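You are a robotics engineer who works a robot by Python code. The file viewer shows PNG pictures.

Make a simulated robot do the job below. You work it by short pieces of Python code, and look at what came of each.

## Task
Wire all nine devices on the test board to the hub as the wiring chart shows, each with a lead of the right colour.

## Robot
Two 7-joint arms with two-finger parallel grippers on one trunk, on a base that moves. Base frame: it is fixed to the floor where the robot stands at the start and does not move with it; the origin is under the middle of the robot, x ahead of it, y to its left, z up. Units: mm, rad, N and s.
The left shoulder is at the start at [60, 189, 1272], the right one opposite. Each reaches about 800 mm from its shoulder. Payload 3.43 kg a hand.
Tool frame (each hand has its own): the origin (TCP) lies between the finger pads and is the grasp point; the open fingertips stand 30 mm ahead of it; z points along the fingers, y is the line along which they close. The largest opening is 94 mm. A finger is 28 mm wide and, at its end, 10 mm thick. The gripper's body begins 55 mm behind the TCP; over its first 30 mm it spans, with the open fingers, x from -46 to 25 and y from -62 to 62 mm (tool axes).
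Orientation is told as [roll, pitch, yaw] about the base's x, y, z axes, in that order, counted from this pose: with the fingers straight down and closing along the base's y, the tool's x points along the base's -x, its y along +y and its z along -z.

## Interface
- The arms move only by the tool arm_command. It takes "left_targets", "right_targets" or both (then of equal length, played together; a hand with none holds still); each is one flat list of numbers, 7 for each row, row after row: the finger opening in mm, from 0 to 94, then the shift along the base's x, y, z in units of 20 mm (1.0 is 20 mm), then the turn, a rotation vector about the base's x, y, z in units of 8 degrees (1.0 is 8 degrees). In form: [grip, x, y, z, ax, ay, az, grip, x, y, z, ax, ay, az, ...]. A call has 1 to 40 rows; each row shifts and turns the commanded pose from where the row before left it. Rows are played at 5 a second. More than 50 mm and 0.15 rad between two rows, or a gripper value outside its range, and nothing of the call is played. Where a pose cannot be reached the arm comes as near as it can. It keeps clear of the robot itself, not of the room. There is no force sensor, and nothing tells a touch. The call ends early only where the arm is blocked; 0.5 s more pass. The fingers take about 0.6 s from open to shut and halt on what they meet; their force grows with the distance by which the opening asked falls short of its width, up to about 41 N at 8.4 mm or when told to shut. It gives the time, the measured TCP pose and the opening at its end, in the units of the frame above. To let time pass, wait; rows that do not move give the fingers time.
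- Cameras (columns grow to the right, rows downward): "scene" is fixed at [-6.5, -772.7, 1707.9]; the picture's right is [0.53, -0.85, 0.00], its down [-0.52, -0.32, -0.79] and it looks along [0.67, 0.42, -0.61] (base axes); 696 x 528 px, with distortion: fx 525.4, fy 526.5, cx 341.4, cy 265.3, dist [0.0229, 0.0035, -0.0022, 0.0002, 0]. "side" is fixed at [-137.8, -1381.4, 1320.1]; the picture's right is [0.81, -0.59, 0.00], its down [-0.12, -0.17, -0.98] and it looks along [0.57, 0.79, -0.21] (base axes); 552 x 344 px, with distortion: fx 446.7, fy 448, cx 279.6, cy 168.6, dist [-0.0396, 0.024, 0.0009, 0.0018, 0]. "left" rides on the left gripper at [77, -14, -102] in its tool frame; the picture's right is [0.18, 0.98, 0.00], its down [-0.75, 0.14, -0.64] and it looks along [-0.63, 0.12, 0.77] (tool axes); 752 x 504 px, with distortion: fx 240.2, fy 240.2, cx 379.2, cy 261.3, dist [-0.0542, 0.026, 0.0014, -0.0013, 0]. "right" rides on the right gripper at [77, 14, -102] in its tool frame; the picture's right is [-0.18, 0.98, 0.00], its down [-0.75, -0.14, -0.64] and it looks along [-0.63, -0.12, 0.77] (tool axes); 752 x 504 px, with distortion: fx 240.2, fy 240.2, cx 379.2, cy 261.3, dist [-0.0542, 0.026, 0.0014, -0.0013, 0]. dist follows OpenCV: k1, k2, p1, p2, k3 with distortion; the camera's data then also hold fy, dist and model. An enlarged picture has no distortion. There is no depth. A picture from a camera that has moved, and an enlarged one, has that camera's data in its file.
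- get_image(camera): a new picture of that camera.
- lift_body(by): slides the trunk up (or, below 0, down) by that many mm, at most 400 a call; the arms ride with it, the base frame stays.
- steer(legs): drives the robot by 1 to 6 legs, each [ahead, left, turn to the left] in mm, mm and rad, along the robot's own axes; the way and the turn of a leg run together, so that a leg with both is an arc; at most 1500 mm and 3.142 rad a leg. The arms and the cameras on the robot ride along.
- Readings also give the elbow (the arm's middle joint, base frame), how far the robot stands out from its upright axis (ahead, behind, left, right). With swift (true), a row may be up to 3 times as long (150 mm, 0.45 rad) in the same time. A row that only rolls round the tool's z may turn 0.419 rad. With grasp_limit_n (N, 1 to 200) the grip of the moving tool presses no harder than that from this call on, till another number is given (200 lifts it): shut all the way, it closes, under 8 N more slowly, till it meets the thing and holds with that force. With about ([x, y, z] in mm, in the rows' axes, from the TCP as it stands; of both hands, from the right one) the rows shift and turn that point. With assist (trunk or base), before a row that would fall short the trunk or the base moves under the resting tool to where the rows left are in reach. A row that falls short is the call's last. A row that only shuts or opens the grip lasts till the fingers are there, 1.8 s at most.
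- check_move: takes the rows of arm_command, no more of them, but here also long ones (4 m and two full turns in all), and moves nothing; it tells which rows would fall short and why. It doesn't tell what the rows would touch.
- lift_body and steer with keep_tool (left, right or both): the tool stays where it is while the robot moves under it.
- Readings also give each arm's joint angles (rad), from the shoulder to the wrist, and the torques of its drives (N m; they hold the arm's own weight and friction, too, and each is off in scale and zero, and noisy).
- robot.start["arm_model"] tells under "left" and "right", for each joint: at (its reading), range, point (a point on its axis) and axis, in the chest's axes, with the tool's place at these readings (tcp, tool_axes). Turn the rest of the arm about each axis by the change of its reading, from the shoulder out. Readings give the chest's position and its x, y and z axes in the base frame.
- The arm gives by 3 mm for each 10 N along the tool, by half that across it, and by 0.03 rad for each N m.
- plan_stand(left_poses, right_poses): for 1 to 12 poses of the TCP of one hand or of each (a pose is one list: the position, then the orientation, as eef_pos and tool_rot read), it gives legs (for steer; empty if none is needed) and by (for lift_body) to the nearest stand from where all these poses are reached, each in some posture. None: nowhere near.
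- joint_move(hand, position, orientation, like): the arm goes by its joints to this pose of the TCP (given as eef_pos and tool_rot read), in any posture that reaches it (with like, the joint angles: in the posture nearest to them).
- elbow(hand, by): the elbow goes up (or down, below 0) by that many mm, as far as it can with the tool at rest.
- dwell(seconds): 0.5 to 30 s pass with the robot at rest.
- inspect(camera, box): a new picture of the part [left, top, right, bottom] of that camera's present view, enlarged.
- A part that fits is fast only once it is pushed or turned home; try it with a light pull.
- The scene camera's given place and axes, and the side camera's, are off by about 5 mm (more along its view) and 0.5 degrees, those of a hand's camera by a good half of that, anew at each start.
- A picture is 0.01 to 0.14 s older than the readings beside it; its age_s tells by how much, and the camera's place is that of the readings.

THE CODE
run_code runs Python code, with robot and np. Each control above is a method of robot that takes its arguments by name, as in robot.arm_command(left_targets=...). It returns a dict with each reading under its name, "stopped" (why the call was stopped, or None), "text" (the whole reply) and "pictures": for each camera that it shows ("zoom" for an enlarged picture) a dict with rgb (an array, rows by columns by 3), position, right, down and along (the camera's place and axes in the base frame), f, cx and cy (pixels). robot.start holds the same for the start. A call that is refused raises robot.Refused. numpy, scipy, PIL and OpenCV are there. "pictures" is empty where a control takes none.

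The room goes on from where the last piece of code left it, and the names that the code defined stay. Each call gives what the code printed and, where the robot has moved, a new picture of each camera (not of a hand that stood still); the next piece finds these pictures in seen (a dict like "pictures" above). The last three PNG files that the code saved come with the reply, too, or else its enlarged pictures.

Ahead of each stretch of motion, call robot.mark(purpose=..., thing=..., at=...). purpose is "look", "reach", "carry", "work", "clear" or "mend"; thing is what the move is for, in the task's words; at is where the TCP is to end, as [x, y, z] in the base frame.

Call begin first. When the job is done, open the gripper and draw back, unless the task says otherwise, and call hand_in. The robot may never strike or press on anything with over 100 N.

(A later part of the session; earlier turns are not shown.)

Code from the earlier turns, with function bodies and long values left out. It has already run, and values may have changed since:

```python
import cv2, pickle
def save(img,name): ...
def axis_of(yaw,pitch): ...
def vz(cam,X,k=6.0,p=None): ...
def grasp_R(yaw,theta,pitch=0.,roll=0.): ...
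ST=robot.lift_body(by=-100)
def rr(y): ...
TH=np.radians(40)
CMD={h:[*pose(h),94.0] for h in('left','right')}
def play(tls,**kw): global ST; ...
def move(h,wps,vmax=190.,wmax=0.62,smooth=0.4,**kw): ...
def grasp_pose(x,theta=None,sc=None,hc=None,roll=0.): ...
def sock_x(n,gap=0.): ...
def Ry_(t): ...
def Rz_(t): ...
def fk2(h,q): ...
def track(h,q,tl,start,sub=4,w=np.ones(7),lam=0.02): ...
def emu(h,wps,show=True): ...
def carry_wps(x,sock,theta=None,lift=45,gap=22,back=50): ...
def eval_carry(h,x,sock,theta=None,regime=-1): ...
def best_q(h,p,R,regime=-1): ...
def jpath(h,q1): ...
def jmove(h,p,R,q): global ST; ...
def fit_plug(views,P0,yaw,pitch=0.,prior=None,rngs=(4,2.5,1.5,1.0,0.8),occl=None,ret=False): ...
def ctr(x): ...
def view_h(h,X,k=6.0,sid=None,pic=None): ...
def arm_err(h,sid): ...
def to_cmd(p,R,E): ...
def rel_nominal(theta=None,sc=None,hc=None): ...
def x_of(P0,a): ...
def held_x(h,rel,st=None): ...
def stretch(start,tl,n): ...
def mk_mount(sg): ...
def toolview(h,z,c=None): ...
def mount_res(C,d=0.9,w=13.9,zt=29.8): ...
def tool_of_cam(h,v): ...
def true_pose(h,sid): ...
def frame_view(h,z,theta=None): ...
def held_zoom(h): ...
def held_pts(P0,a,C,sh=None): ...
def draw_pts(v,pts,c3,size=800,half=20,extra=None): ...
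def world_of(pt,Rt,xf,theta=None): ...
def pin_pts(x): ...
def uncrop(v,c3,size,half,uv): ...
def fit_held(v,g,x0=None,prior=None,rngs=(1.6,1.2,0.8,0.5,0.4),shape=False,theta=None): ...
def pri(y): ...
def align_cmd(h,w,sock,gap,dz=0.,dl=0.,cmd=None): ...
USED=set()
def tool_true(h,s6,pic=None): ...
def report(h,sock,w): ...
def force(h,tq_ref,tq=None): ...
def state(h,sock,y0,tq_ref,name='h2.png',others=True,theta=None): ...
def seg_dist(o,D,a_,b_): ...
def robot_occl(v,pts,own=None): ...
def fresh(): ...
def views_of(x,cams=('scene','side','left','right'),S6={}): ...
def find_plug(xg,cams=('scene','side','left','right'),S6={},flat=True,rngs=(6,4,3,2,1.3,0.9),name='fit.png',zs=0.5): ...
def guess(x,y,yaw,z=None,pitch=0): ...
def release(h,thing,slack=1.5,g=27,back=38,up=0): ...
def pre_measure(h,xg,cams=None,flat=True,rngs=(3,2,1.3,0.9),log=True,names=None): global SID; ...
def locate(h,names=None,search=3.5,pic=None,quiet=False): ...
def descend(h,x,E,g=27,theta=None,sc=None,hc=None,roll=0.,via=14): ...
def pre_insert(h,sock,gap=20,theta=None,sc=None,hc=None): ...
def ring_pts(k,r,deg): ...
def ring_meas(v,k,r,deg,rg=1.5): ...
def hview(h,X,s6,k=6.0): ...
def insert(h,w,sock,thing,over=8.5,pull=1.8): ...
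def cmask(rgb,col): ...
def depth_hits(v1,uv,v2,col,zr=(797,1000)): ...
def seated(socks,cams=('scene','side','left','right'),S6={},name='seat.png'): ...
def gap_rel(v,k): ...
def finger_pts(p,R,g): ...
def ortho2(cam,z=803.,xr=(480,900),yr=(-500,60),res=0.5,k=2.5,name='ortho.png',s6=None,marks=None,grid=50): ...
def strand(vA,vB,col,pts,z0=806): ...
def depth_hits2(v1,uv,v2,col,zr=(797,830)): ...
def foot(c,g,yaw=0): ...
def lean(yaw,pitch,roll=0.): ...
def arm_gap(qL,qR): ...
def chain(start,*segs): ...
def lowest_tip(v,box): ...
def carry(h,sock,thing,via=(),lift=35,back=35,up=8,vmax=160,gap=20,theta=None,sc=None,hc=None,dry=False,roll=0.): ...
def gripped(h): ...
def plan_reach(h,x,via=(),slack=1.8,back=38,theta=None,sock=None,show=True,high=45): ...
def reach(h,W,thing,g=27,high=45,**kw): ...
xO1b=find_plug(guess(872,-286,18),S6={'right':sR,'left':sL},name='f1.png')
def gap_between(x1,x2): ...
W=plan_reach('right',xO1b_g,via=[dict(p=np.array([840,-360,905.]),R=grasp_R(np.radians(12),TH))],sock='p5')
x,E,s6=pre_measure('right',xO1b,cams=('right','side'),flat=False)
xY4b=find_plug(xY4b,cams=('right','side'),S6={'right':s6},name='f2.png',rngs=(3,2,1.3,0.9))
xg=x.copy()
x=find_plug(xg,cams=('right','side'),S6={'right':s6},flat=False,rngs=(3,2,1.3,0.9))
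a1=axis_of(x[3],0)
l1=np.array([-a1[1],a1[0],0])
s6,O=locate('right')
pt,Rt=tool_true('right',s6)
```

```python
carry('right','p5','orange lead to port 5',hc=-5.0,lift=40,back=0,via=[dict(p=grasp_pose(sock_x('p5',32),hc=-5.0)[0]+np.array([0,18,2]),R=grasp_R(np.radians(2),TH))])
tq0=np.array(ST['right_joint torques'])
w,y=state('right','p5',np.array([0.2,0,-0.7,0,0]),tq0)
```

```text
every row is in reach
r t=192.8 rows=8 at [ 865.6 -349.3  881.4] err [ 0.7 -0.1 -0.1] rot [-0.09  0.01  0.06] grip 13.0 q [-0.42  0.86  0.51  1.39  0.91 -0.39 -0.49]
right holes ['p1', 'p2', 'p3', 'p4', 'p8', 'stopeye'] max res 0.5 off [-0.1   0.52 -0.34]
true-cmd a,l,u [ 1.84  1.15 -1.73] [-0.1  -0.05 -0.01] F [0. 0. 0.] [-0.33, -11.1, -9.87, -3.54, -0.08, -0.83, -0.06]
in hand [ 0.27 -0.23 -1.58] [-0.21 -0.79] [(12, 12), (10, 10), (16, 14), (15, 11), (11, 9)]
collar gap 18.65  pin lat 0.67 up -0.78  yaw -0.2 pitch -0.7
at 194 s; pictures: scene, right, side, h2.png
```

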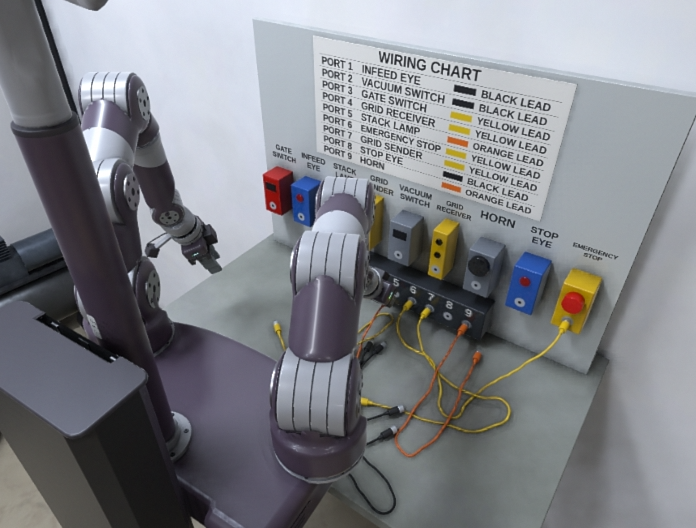

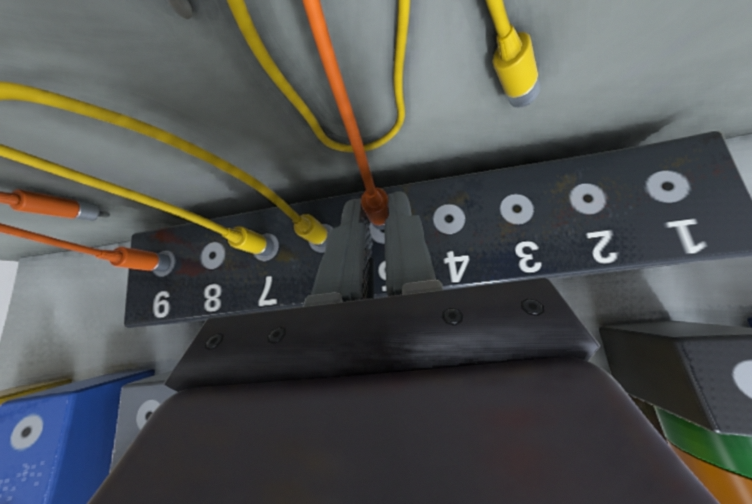

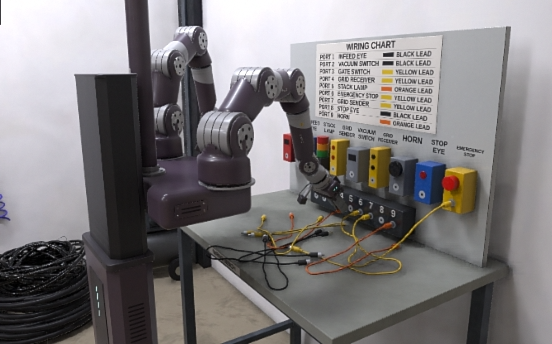

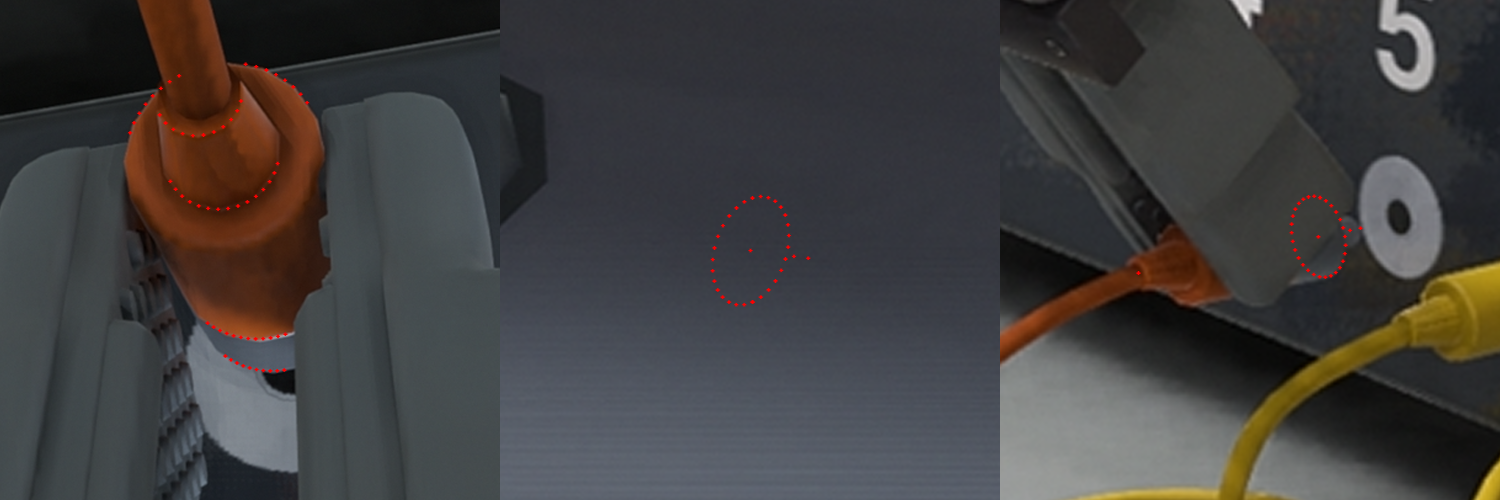

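```python
insert('right',w,'p5','orange lead into port 5',over=9.5,pull=2.0)
w2,y3=state('right','p5',y,tq0,others=False)
USED.add('p5')
sR,O=locate('right')
xY4b=find_plug(xY4b,cams=('right','side','left'),S6={'right':sR},name='f2.png')
W=plan_reach('right',xY4b,sock='p4')
```

```text
r t=196.4 rows=10 at [ 885.8 -350.8  880.9] err [ 4.7  0.2 -0.8] rot [0.31 0.15 0.35] grip 13.0 q [-0.4   0.9   0.48  1.34  0.9  -0.36 -0.51]
right holes ['p1', 'p2', 'p3', 'p4', 'p8'] max res 0.2 off [-0.23 -0.45 -0.03]
true-cmd a,l,u [ 4.37  0.59 -2.03] [ 0.29 -0.02  0.25] F [-3.1 -3.4  2.6] [1.28, -11.54, -9.16, -2.75, 0.22, -1.02, -0.06]
in hand [ 0.28 -0.15 -1.17] [0.05 0.14] [(12, 12), (10, 10), (16, 14), (15, 13), (11, 8)]
collar gap -0.49  pin lat -0.06 up 0.17  yaw 0.5 pitch 0.9
right holes ['p1', 'p2', 'p3', 'p4', 'p8'] max res 0.2 off [-0.23 -0.44 -0.03]
plug front [ 873.55 -259.88  805.35] centre [ 859.74 -267.94  805.61] yaw/pitch [30.29 -0.91] (102, 0.82) ['side', 'left']
every row is in reach
    [-0.43  0.77  0.51  1.47  0.92 -0.39 -0.5   0.13  0.  ] phi 157
    [-0.42  0.77  0.7   1.24 -0.28 -0.25  0.18  0.    0.  ] phi 155
    [-0.42  0.9   0.71  1.13 -0.24 -0.3   0.14  0.    0.  ] phi 158
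    [-0.42  0.77  0.7   1.23 -0.28 -0.25  0.18  0.1   0.  ] phi 155
    [-0.59  0.77  0.55  1.46  1.07 -0.46 -0.5   0.    0.  ] phi 159
    [-0.52  0.95  0.41  1.32  1.17 -0.39 -0.68  0.1   0.  ] phi 154
    [-0.49  1.05  0.3   1.28  1.29 -0.36 -0.83  0.    0.  ] phi 150
at 197 s; pictures: scene, right, side, h2.png, f2.png
```

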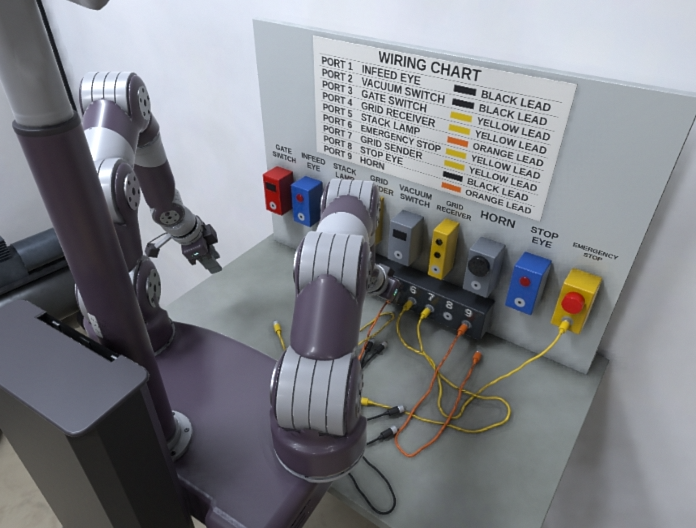

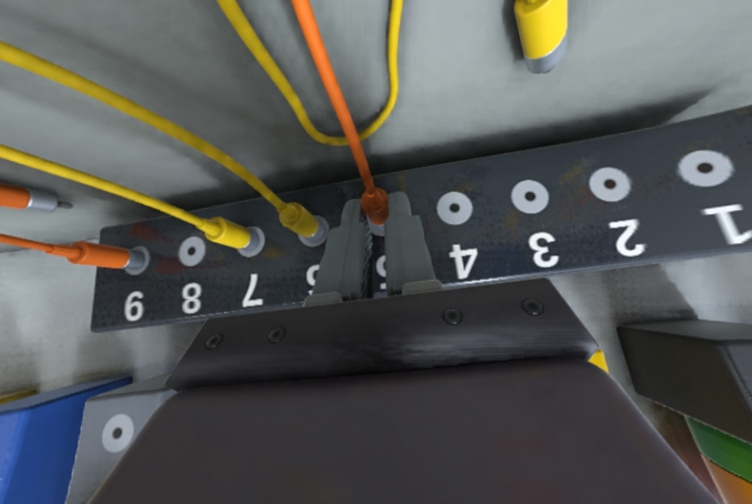

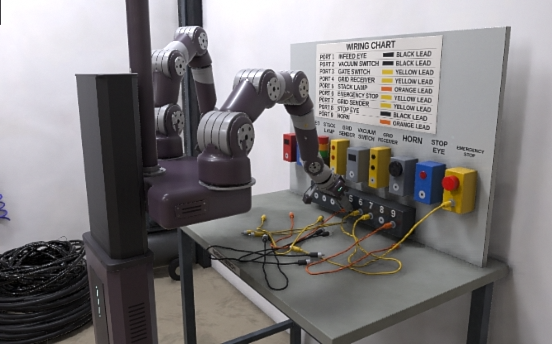

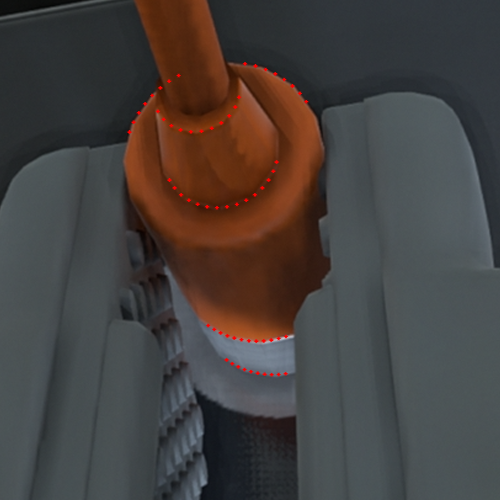

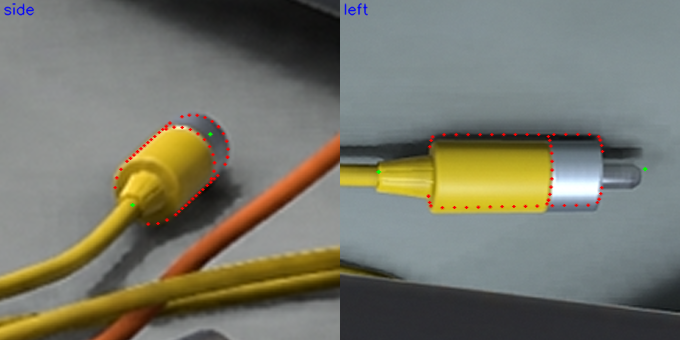

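```python
release('right','orange lead in port 5',slack=2.6)
reach('right',W,'yellow lead')
x,E,s6=pre_measure('right',xY4b,cams=('right','side'))
ortho2('right',z=803,xr=(760,910),yr=(-380,-200),res=0.25,k=3,s6=s6,grid=20)
```

```text
r t=198.2 rows=5 at [ 860.5 -350.9  910.3] err [ 1.5 -1.2 -0.2] rot [ 0.    0.06 -0.03] grip 27.4 q [-0.42  0.76  0.51  1.47  0.91 -0.39 -0.49]
r t=199.9 rows=7 at [ 844.8 -277.8  879.2] err [ 1.1 -0.9  1.1] rot [ 0.07  0.06 -0.02] grip 27.4 q [-0.42  0.76  0.7   1.24 -0.29 -0.26  0.2 ]
right holes [] max res None off [0. 0. 0.]
true-cmd [ 1.73 -2.04 -0.51] [ 0.09  0.15 -0.18] read-cmd [ 1.1  -0.85  1.13]
plug front [ 872.59 -261.87  806.33] centre [ 858.71 -269.83  806.34] yaw/pitch [29.83 -0.05] (108, 0.88) ['right', 'side']
at 200 s; pictures: scene, right, side, fit.png, ortho.png
```

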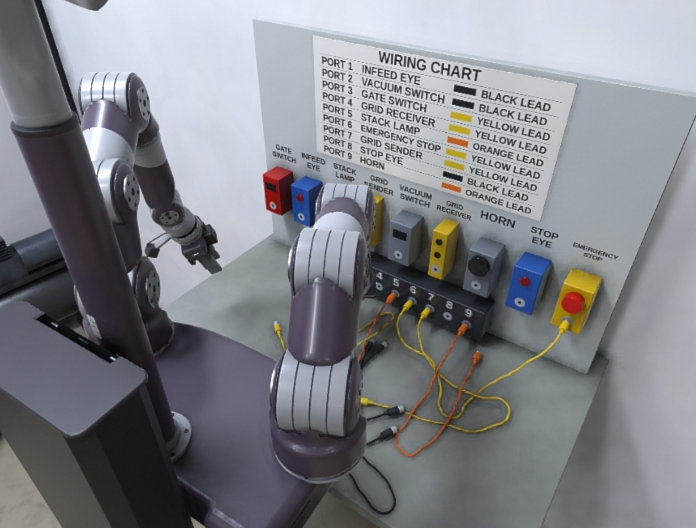

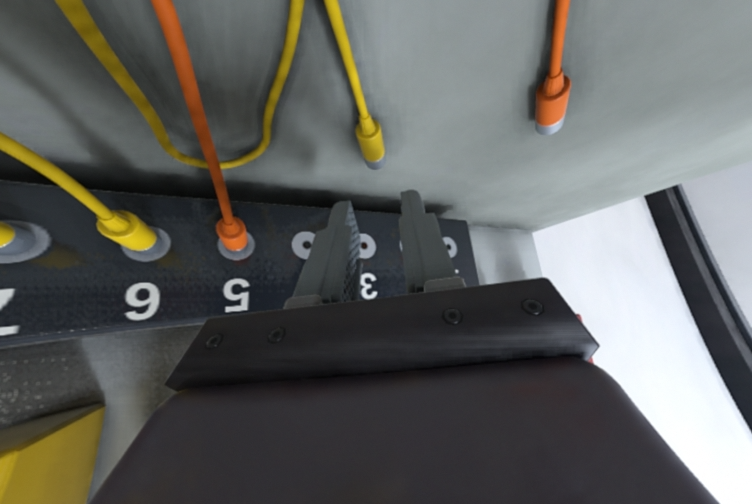

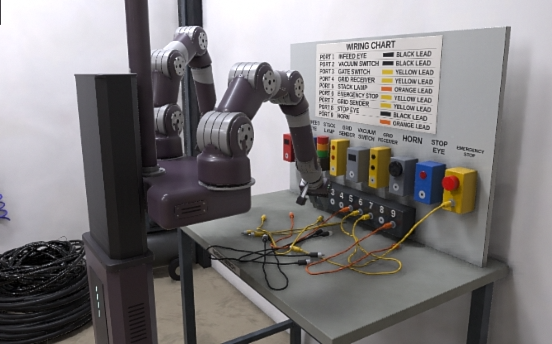

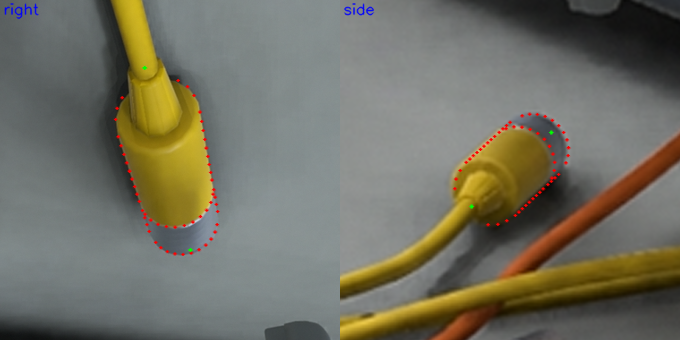

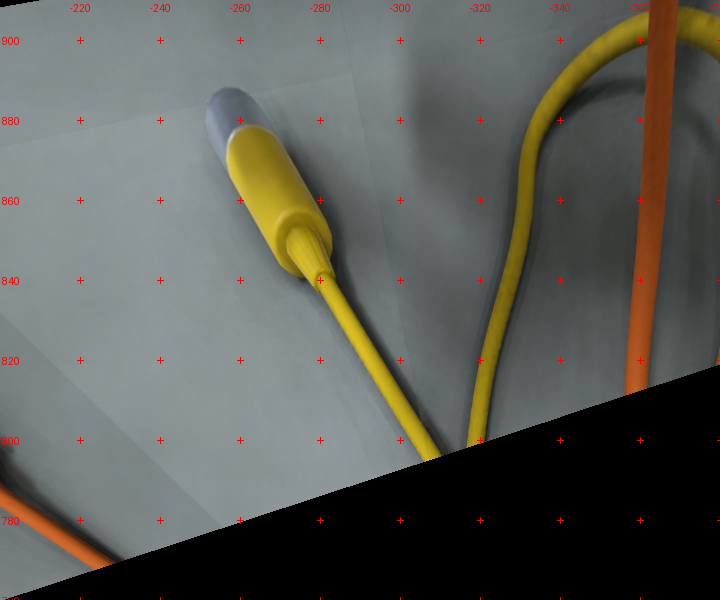

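```python
robot.mark(purpose='reach',thing='yellow lead',at=[float(v) for v in grasp_pose(x)[0]])
descend('right',x,E)
if gripped('right'):
    carry('right','p4','yellow lead to port 4',lift=40,back=0,via=[dict(p=grasp_pose(sock_x('p4',34))[0]+np.array([0,12,2]),R=grasp_R(np.radians(4),TH))])
    tq0=np.array(ST['right_joint torques'])
    w,y=state('right','p4',np.array([0.2,0,0.3,0,0]),tq0,others=False)
```

```text
r t=201.8 rows=6 at [ 843.4 -276.9  832.7] err [ 2.1 -0.1  0.1] rot [-0.09  0.19  0.02] grip 13.7 q [-0.43  0.89  0.74  1.14 -0.19 -0.32  0.1 ]
every row is in reach
r t=204.4 rows=9 at [ 868.1 -301.1  880.1] err [ 0.2  0.1 -0.2] rot [ 0.13 -0.    0.13] grip 13.7 q [-0.52  0.94  0.41  1.34  1.17 -0.39 -0.67]
right holes ['p1', 'p2', 'p3', 'p8'] max res 0.4 off [ 1.05  0.49 -0.01]
true-cmd a,l,u [ 0.85  0.54 -1.47] [ 0.08 -0.13  0.02] F [0. 0. 0.] [-0.28, -11.88, -9.62, -3.83, -0.19, -0.66, 0.01]
in hand [ 0.14 -0.15  1.18] [-0.19  0.42] [(12, 12), (11, 11), (15, 15), (15, 12), (11, 9)]
collar gap 19.74  pin lat 0.27 up 1.27  yaw -0.2 pitch 0.5
at 205 s; pictures: scene, right, side, h2.png
```

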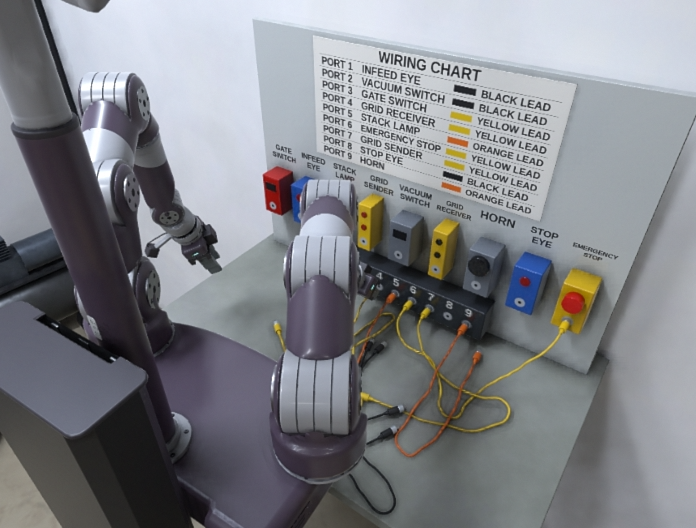

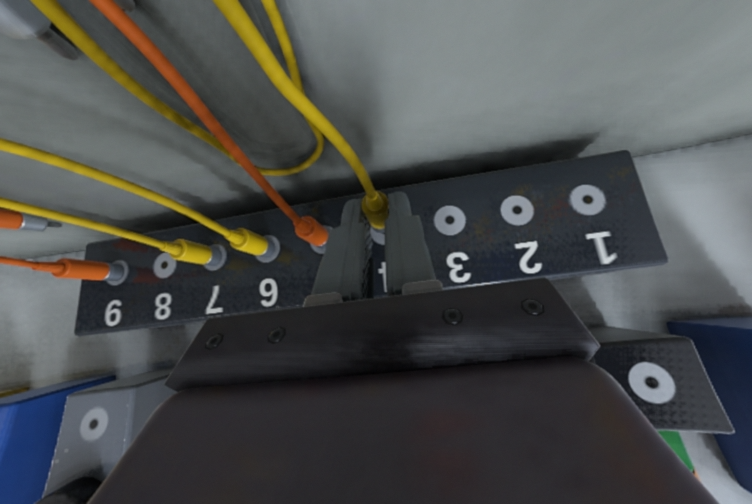

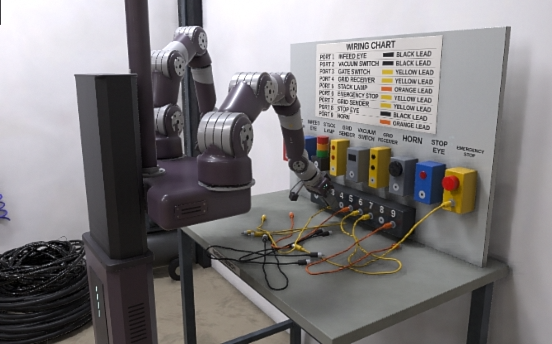

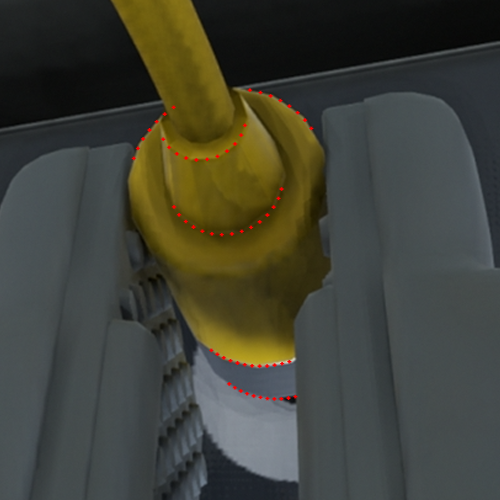

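```python
insert('right',w,'p4','yellow lead into port 4',over=9.5,pull=2.0)
w2,y3=state('right','p4',y,tq0,others=False)
USED.add('p4')
def zs(cam,X,k,name,up=1.0):
    v=vz(cam,np.array(X,float),k); im=v['rgb']
    if up!=1: im=cv2.resize(im,None,fx=up,fy=up,interpolation=cv2.INTER_CUBIC)
    save(im,name); return v
zs('side',(770,-360,815),5,'s1.png',1.8)
zs('side',(600,-360,805),4,'s2.png',1.8)
zs('scene',(760,-370,815),6,'s3.png',1.3)
```

```text
r t=207.0 rows=11 at [ 888.  -303.   879.2] err [ 2.2 -0.3 -0.2] rot [0.05 0.03 0.06] grip 13.7 q [-0.49  1.02  0.32  1.31  1.26 -0.36 -0.8 ]
right holes ['p1', 'p2', 'p3', 'p8', 'horn'] max res 0.7 off [ 1.4  -0.19 -0.37]
true-cmd a,l,u [ 3.16  0.73 -1.29] [ 0.03 -0.15  0.  ] F [ 1.1 -1.5  0.1] [0.42, -11.77, -9.8, -4.16, -0.08, -1.06, 0.01]
in hand [ 0.2  -0.19  1.17] [-0.22  0.6 ] [(12, 12), (11, 11), (16, 15), (15, 11), (11, 10)]
collar gap -0.39  pin lat 0.10 up 0.21  yaw -0.0 pitch 0.2
at 207 s; pictures: scene, right, side, s1.png, s2.png, s3.png
```

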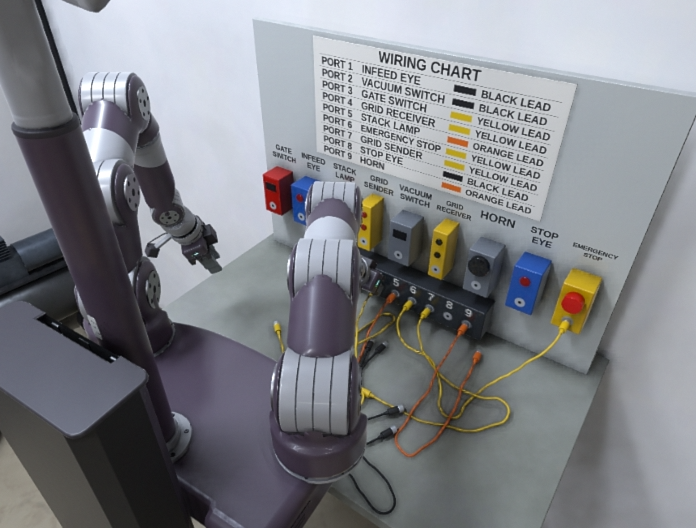

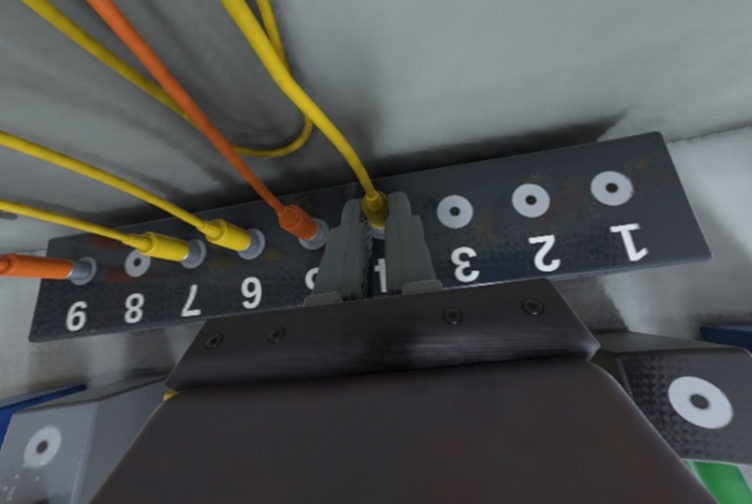

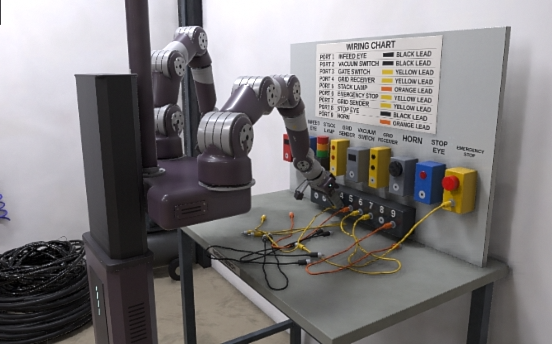

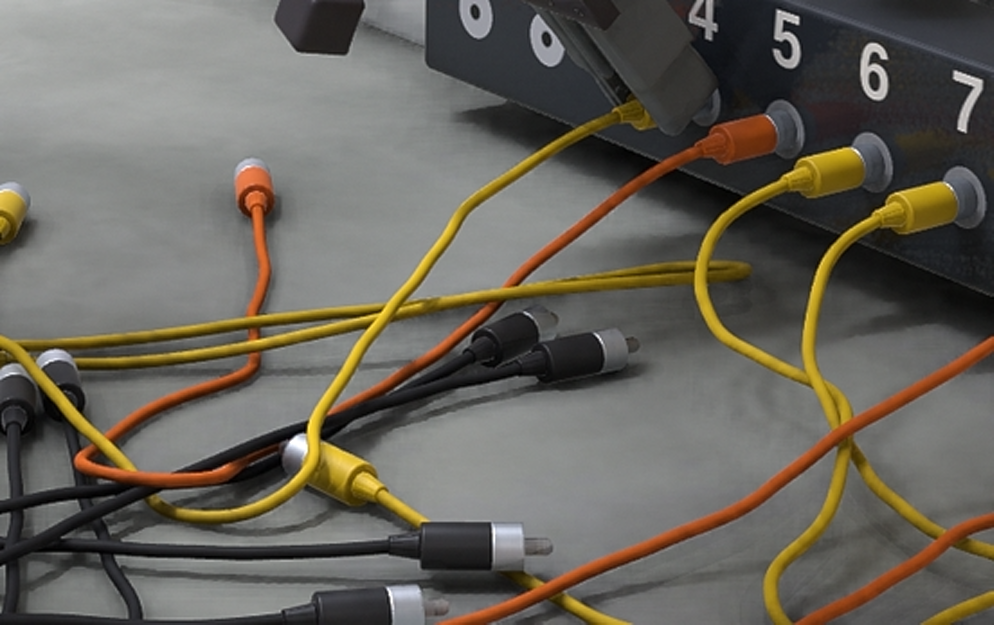

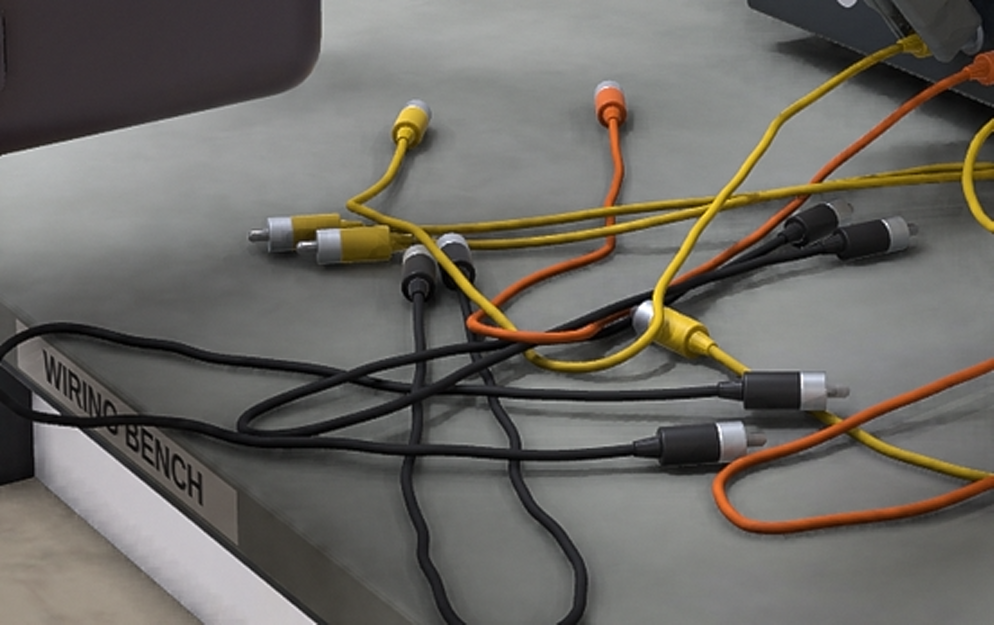

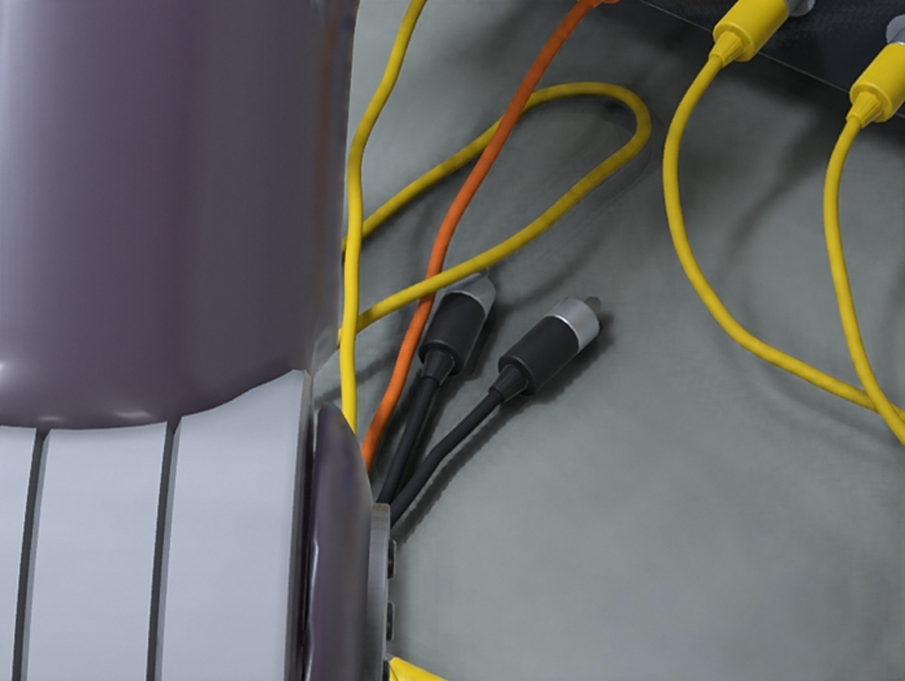

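```python
xK3b=find_plug(guess(792,-392,-8),cams=('scene','side'),name='f1.png')
xK3a=find_plug(guess(789,-364,3),cams=('scene','side'),name='f2.png')
print(gap_between(xK3b,xK3a))
W=plan_reach('right',xK3b,sock='p2',via=[dict(p=np.array([815,-345,905.]))])
```

```text
plug front [ 796.54 -393.93  805.42] centre [ 780.71 -391.68  805.77] yaw/pitch [-8.08 -1.26] (102, 0.93) ['scene', 'side']
plug front [ 790.18 -360.91  805.93] centre [ 774.39 -363.55  806.04] yaw/pitch [ 9.49 -0.39] (99, 0.81) ['scene', 'side']
[(-10.9, 31.8), (-26.2, 27.0), (-41.5, 22.1), (-51.0, 19.1)]
every row is in reach
    [-0.52  0.89  0.36  1.42  1.25 -0.37 -0.76  0.13  0.  ] phi 153
    [-0.48  0.65  0.65  1.52  0.88 -0.44 -0.39  0.    0.  ] phi 162
    [-0.46  0.55  0.85  1.61  0.72 -0.57 -0.15  0.11  0.  ] phi 172
    [-0.46  0.69  0.88  1.48  0.67 -0.61 -0.08  0.    0.  ] phi 175
    [-0.46  0.56  0.85  1.6   0.72 -0.57 -0.15  0.    0.  ] phi 172
    [-0.75  1.03  0.26  1.32  1.59 -0.49 -0.91  0.    0.  ] phi 149
    [-0.68  1.22  0.12  1.17  1.75 -0.46 -1.16  0.    0.  ] phi 143
    [-0.65  1.31  0.03  1.08  1.89 -0.46 -1.35  0.    0.  ] phi 139
at 207 s; pictures: scene, side, f1.png, f2.png
```

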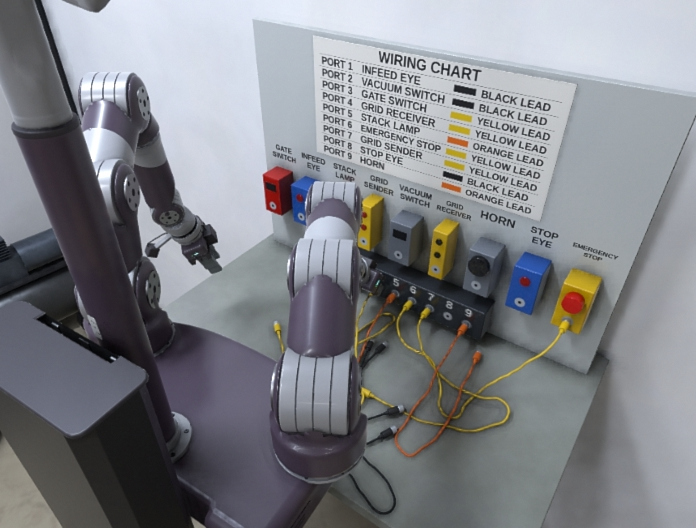

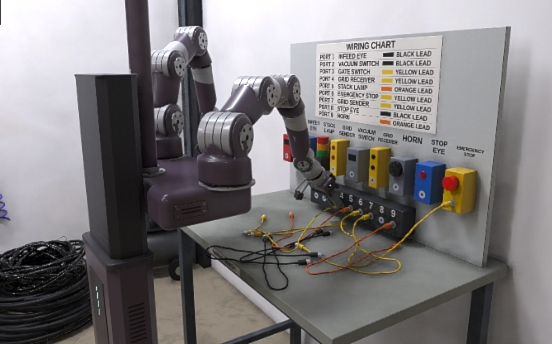

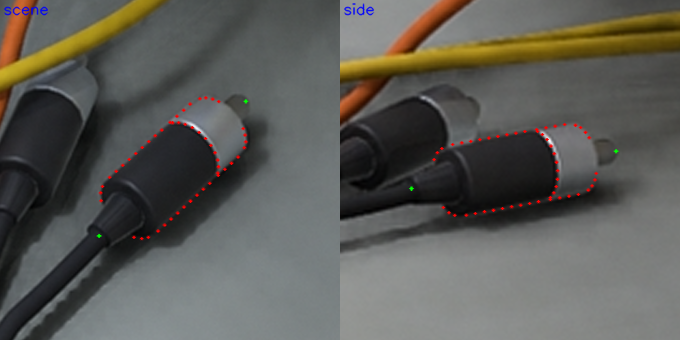

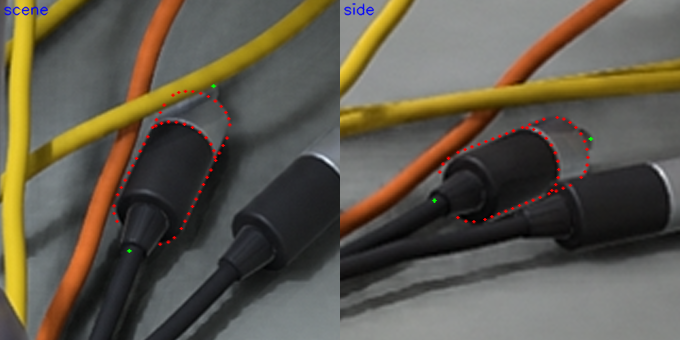

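```python
release('right','yellow lead in port 4',slack=1.8)
reach('right',W,'black lead',g=24)
x,E,s6=pre_measure('right',xK3b)
xK3a=find_plug(xK3a,S6={'right':s6},cams=('right','scene','side'),name='f2.png',rngs=(3,2,1.3,0.9))
print(gap_between(x,xK3a))
```

```text
r t=208.7 rows=5 at [ 864.  -301.6  908.1] err [ 0.5 -0.2 -0.6] rot [0.05 0.03 0.06] grip 26.6 q [-0.52  0.87  0.37  1.42  1.23 -0.38 -0.74]
r t=210.2 rows=6 at [ 761.8 -389.7  877.8] err [-0.8 -0.4 -0.5] rot [ 0.31 -0.04  0.08] grip 24.5 q [-0.46  0.55  0.84  1.62  0.7  -0.57 -0.13]
right holes ['p1', 'p2', 'p3', 'stack'] max res 0.2 off [ 0.24 -0.37 -0.27]
true-cmd [ 0.86  0.4  -1.04] [ 0.24 -0.04  0.07] read-cmd [-0.8  -0.38 -0.54]
plug front [ 796.88 -393.78  805.88] centre [ 781.05 -391.49  805.6 ] yaw/pitch [-8.22  1.  ] (142, 0.71) ['right', 'scene', 'side']
plug front [ 790.38 -360.58  805.55] centre [ 774.7  -363.75  805.89] yaw/pitch [11.45 -1.22] (108, 0.58) ['right', 'side']
[(-11.2, 31.9), (-26.2, 26.5), (-41.3, 21.2), (-50.7, 17.8)]
at 210 s; pictures: scene, right, side, fit.png, f2.png
```

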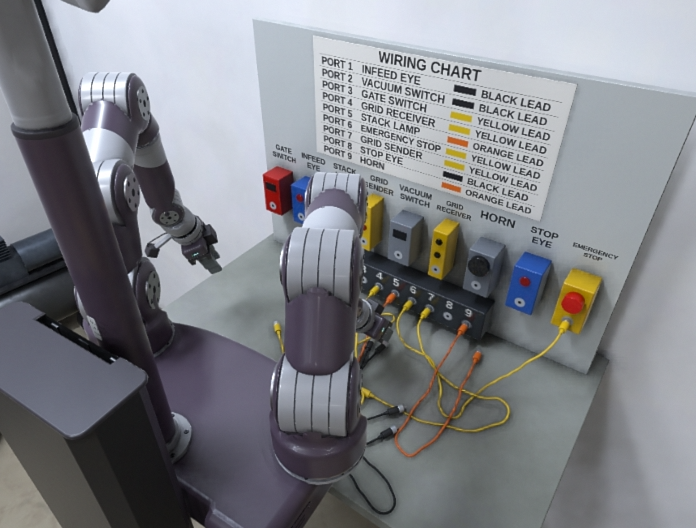

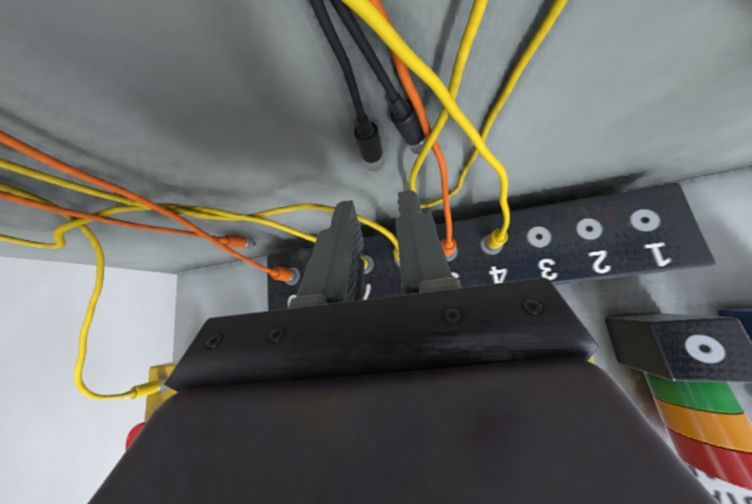

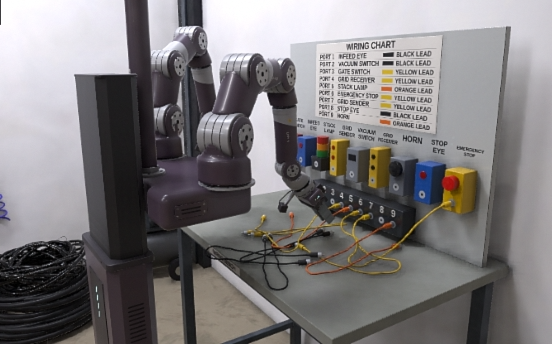

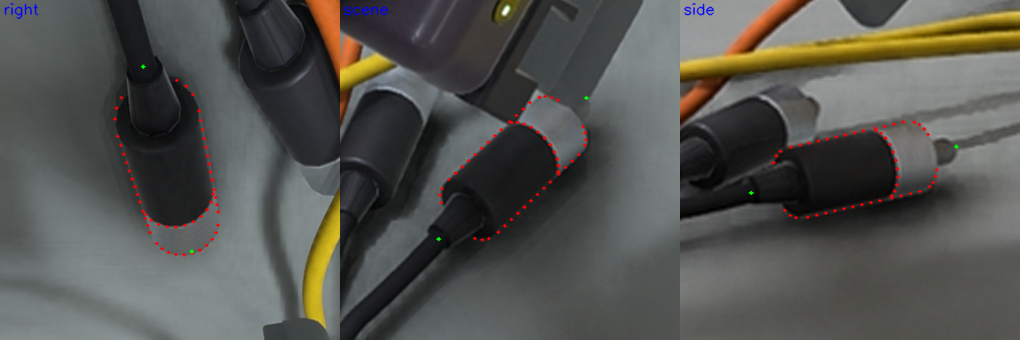

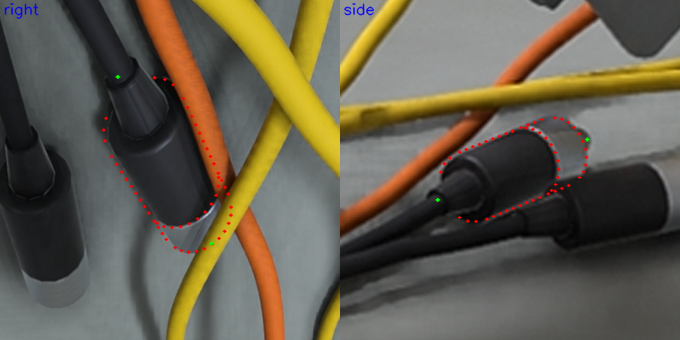

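```python
robot.mark(purpose='reach',thing='black lead',at=[float(v) for v in grasp_pose(x)[0]])
CMD['right'][2]=19.5
descend('right',x,E,g=19.5)
if gripped('right'):
    carry('right','p2','black lead to port 2',lift=65,back=30,up=8,via=[dict(p=np.array([812,-290,905.]),R=grasp_R(np.radians(0),TH))])
    tq0=np.array(ST['right_joint torques'])
    w,y=state('right','p2',np.array([0.2,0,0.3,0,0]),tq0,others=False)
```

```text
r t=212.0 rows=6 at [ 761.6 -389.1  831.6] err [-0.3  0.1 -0.5] rot [-0.08  0.21  0.08] grip 13.2 q [-0.48  0.7   0.89  1.49  0.66 -0.66 -0.06]
every row is in reach
r t=215.3 rows=14 at [ 875.1 -206.3  881.5] err [ 1.3 -1.   1.2] rot [-0.12  0.13 -0.03] grip 13.2 q [-0.68  1.21  0.1   1.2   1.74 -0.45 -1.15]
right holes ['p1', 'p8'] max res 0.1 off [ 0.82  0.06 -0.93]
true-cmd a,l,u [ 2.32 -0.63 -0.7 ] [0.04 0.06 0.05] F [0. 0. 0.] [0.16, -12.48, -10.63, -4.53, -0.21, -0.24, -0.05]
in hand [ 0.45 -0.03 -0.34] [ 0.29 -0.75] [(12, 12), (10, 9), (16, 11), (15, 12), (11, 10)]
collar gap 18.06  pin lat -0.72 up 0.21  yaw 0.3 pitch -0.8
at 217 s; pictures: scene, right, side, h2.png
```

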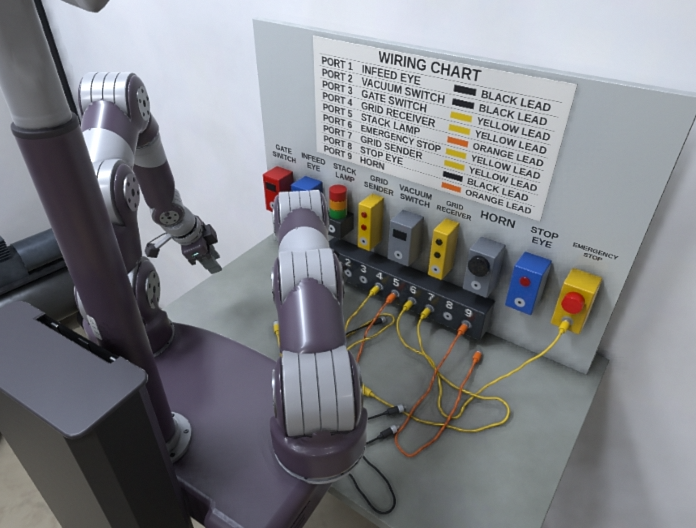

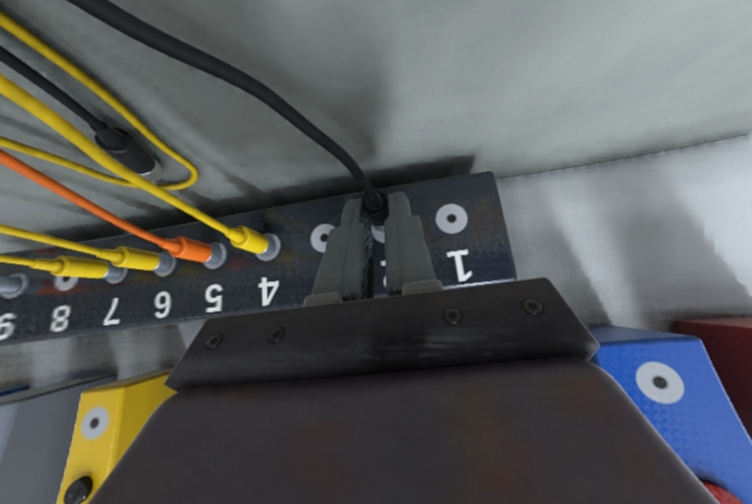

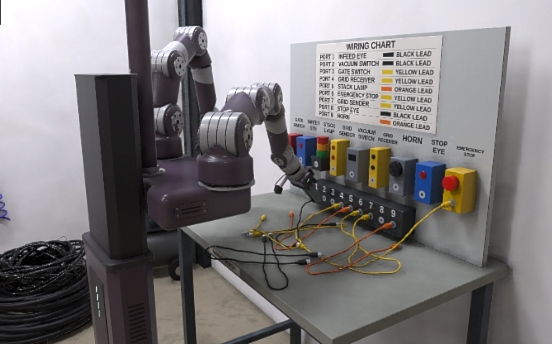

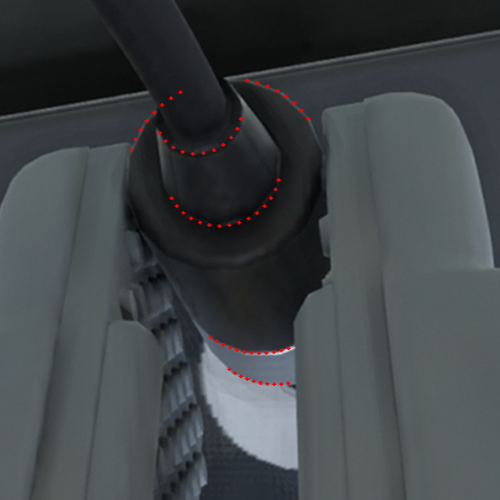

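```python
insert('right',w,'p2','black lead into port 2',over=9.5,pull=2.0)
w2,y3=state('right','p2',y,tq0,others=False)
USED.add('p2')
zs('side',(770,-320,815),5,'s1.png',1.8)
zs('side',(620,-340,805),4,'s2.png',1.8)
```

```text
r t=219.6 rows=10 at [ 893.2 -206.4  880.5] err [ 3.7 -1.1  1.1] rot [-0.14 -0.08 -0.1 ] grip 13.2 q [-0.66  1.28  0.05  1.13  1.8  -0.47 -1.23]
right holes ['p1', 'p3', 'receiver'] max res 0.3 off [1.49 0.5  0.44]
true-cmd a,l,u [ 4.71 -0.35 -1.11] [-0.24 -0.16 -0.23] F [-4.   2.2  0.8] [-2.72, -12.74, -9.7, -4.15, -0.11, 0.41, -0.05]
in hand [ 0.51 -0.11 -0.05] [ 0.04 -0.1 ] [(12, 12), (10, 10), (16, 15), (15, 13), (11, 9)]
collar gap -0.55  pin lat -0.14 up 0.12  yaw -0.5 pitch 0.9
at 224 s; pictures: scene, right, side, h2.png, s1.png, s2.png
```

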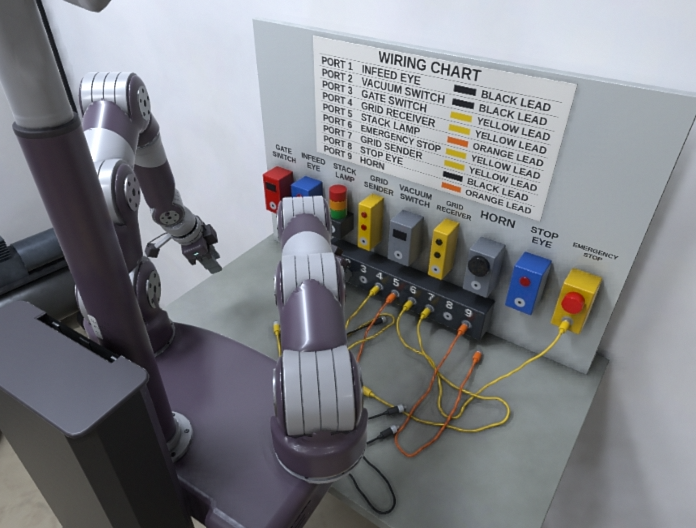

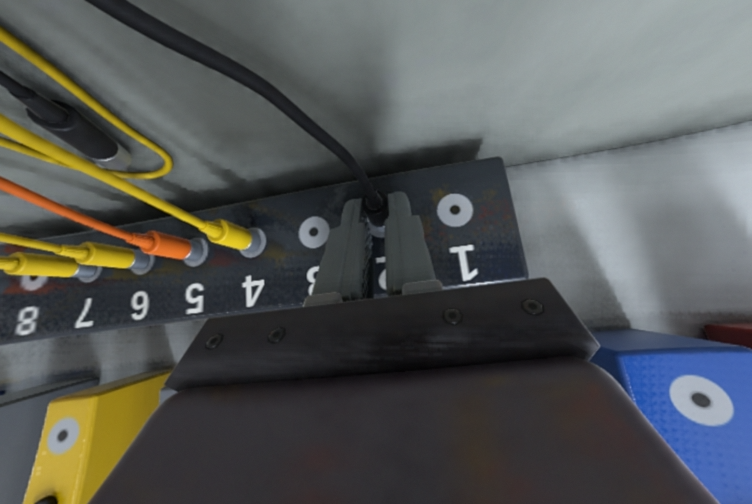

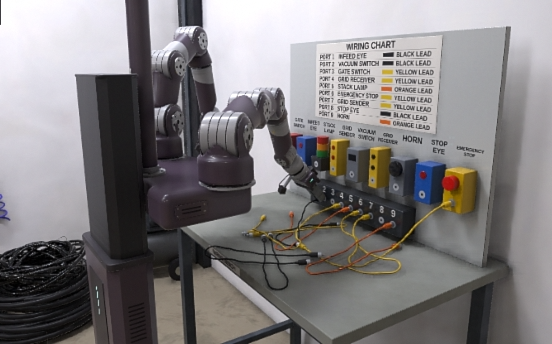

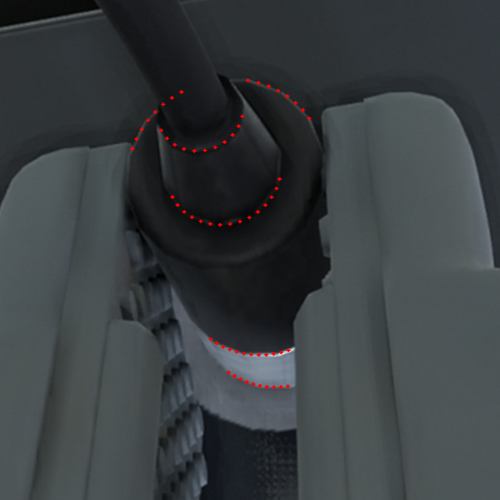

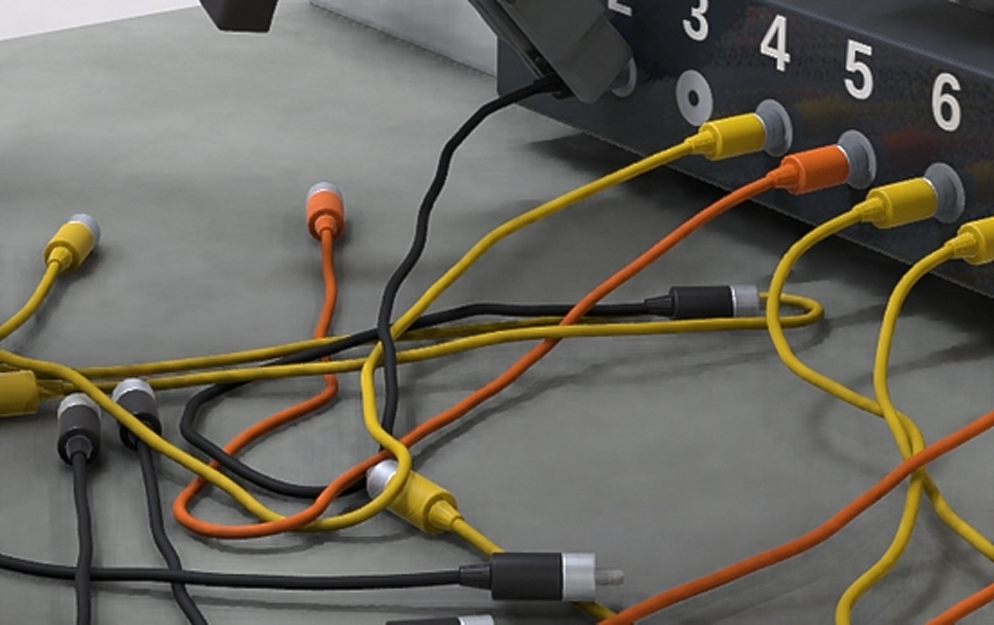

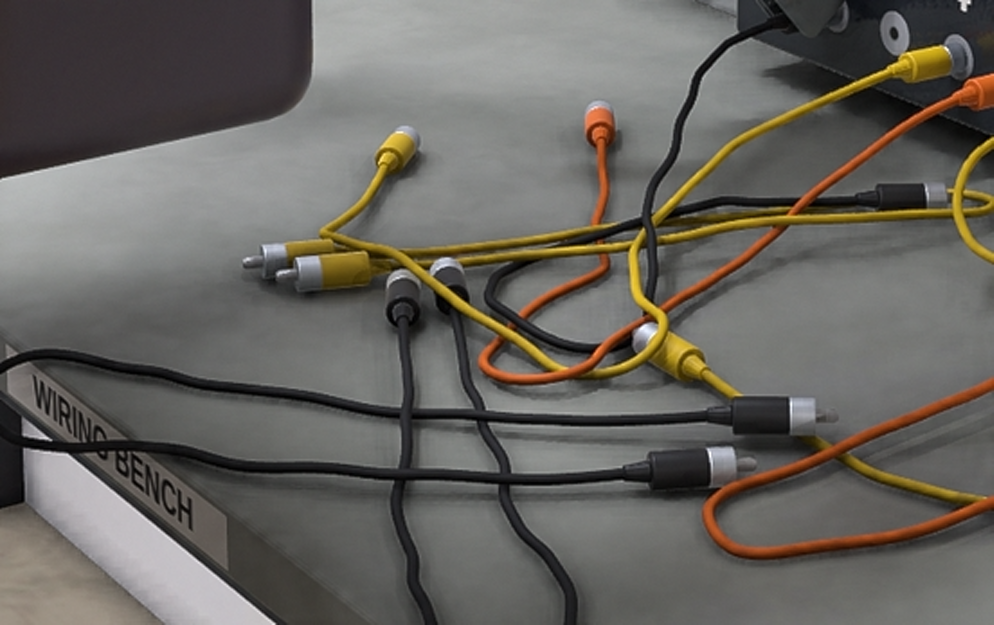

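```python
sR,O=locate('right'); fresh()
xK3a=find_plug(guess(880,-345,-15),S6={'right':sR},name='f1.png',flat=False,rngs=(10,7,5,3,2,1.3,0.9))
v=hview('left',np.array([700,-300,810.]),np.zeros(6),3.0); save(cv2.resize(v['rgb'],None,fx=1.6,fy=1.6,interpolation=cv2.INTER_CUBIC),'l1.png')
zs('scene',(840,-350,815),6,'s3.png',1.3)
```

```text
right holes ['p1', 'p3', 'receiver'] max res 0.3 off [1.6  0.44 0.48]
plug front [ 870.19 -351.83  805.87] centre [ 856.26 -343.95  806.02] yaw/pitch [-29.49  -0.54] (156, 0.82) ['scene', 'side', 'right']
at 224 s; pictures: f1.png, l1.png, s3.png
```

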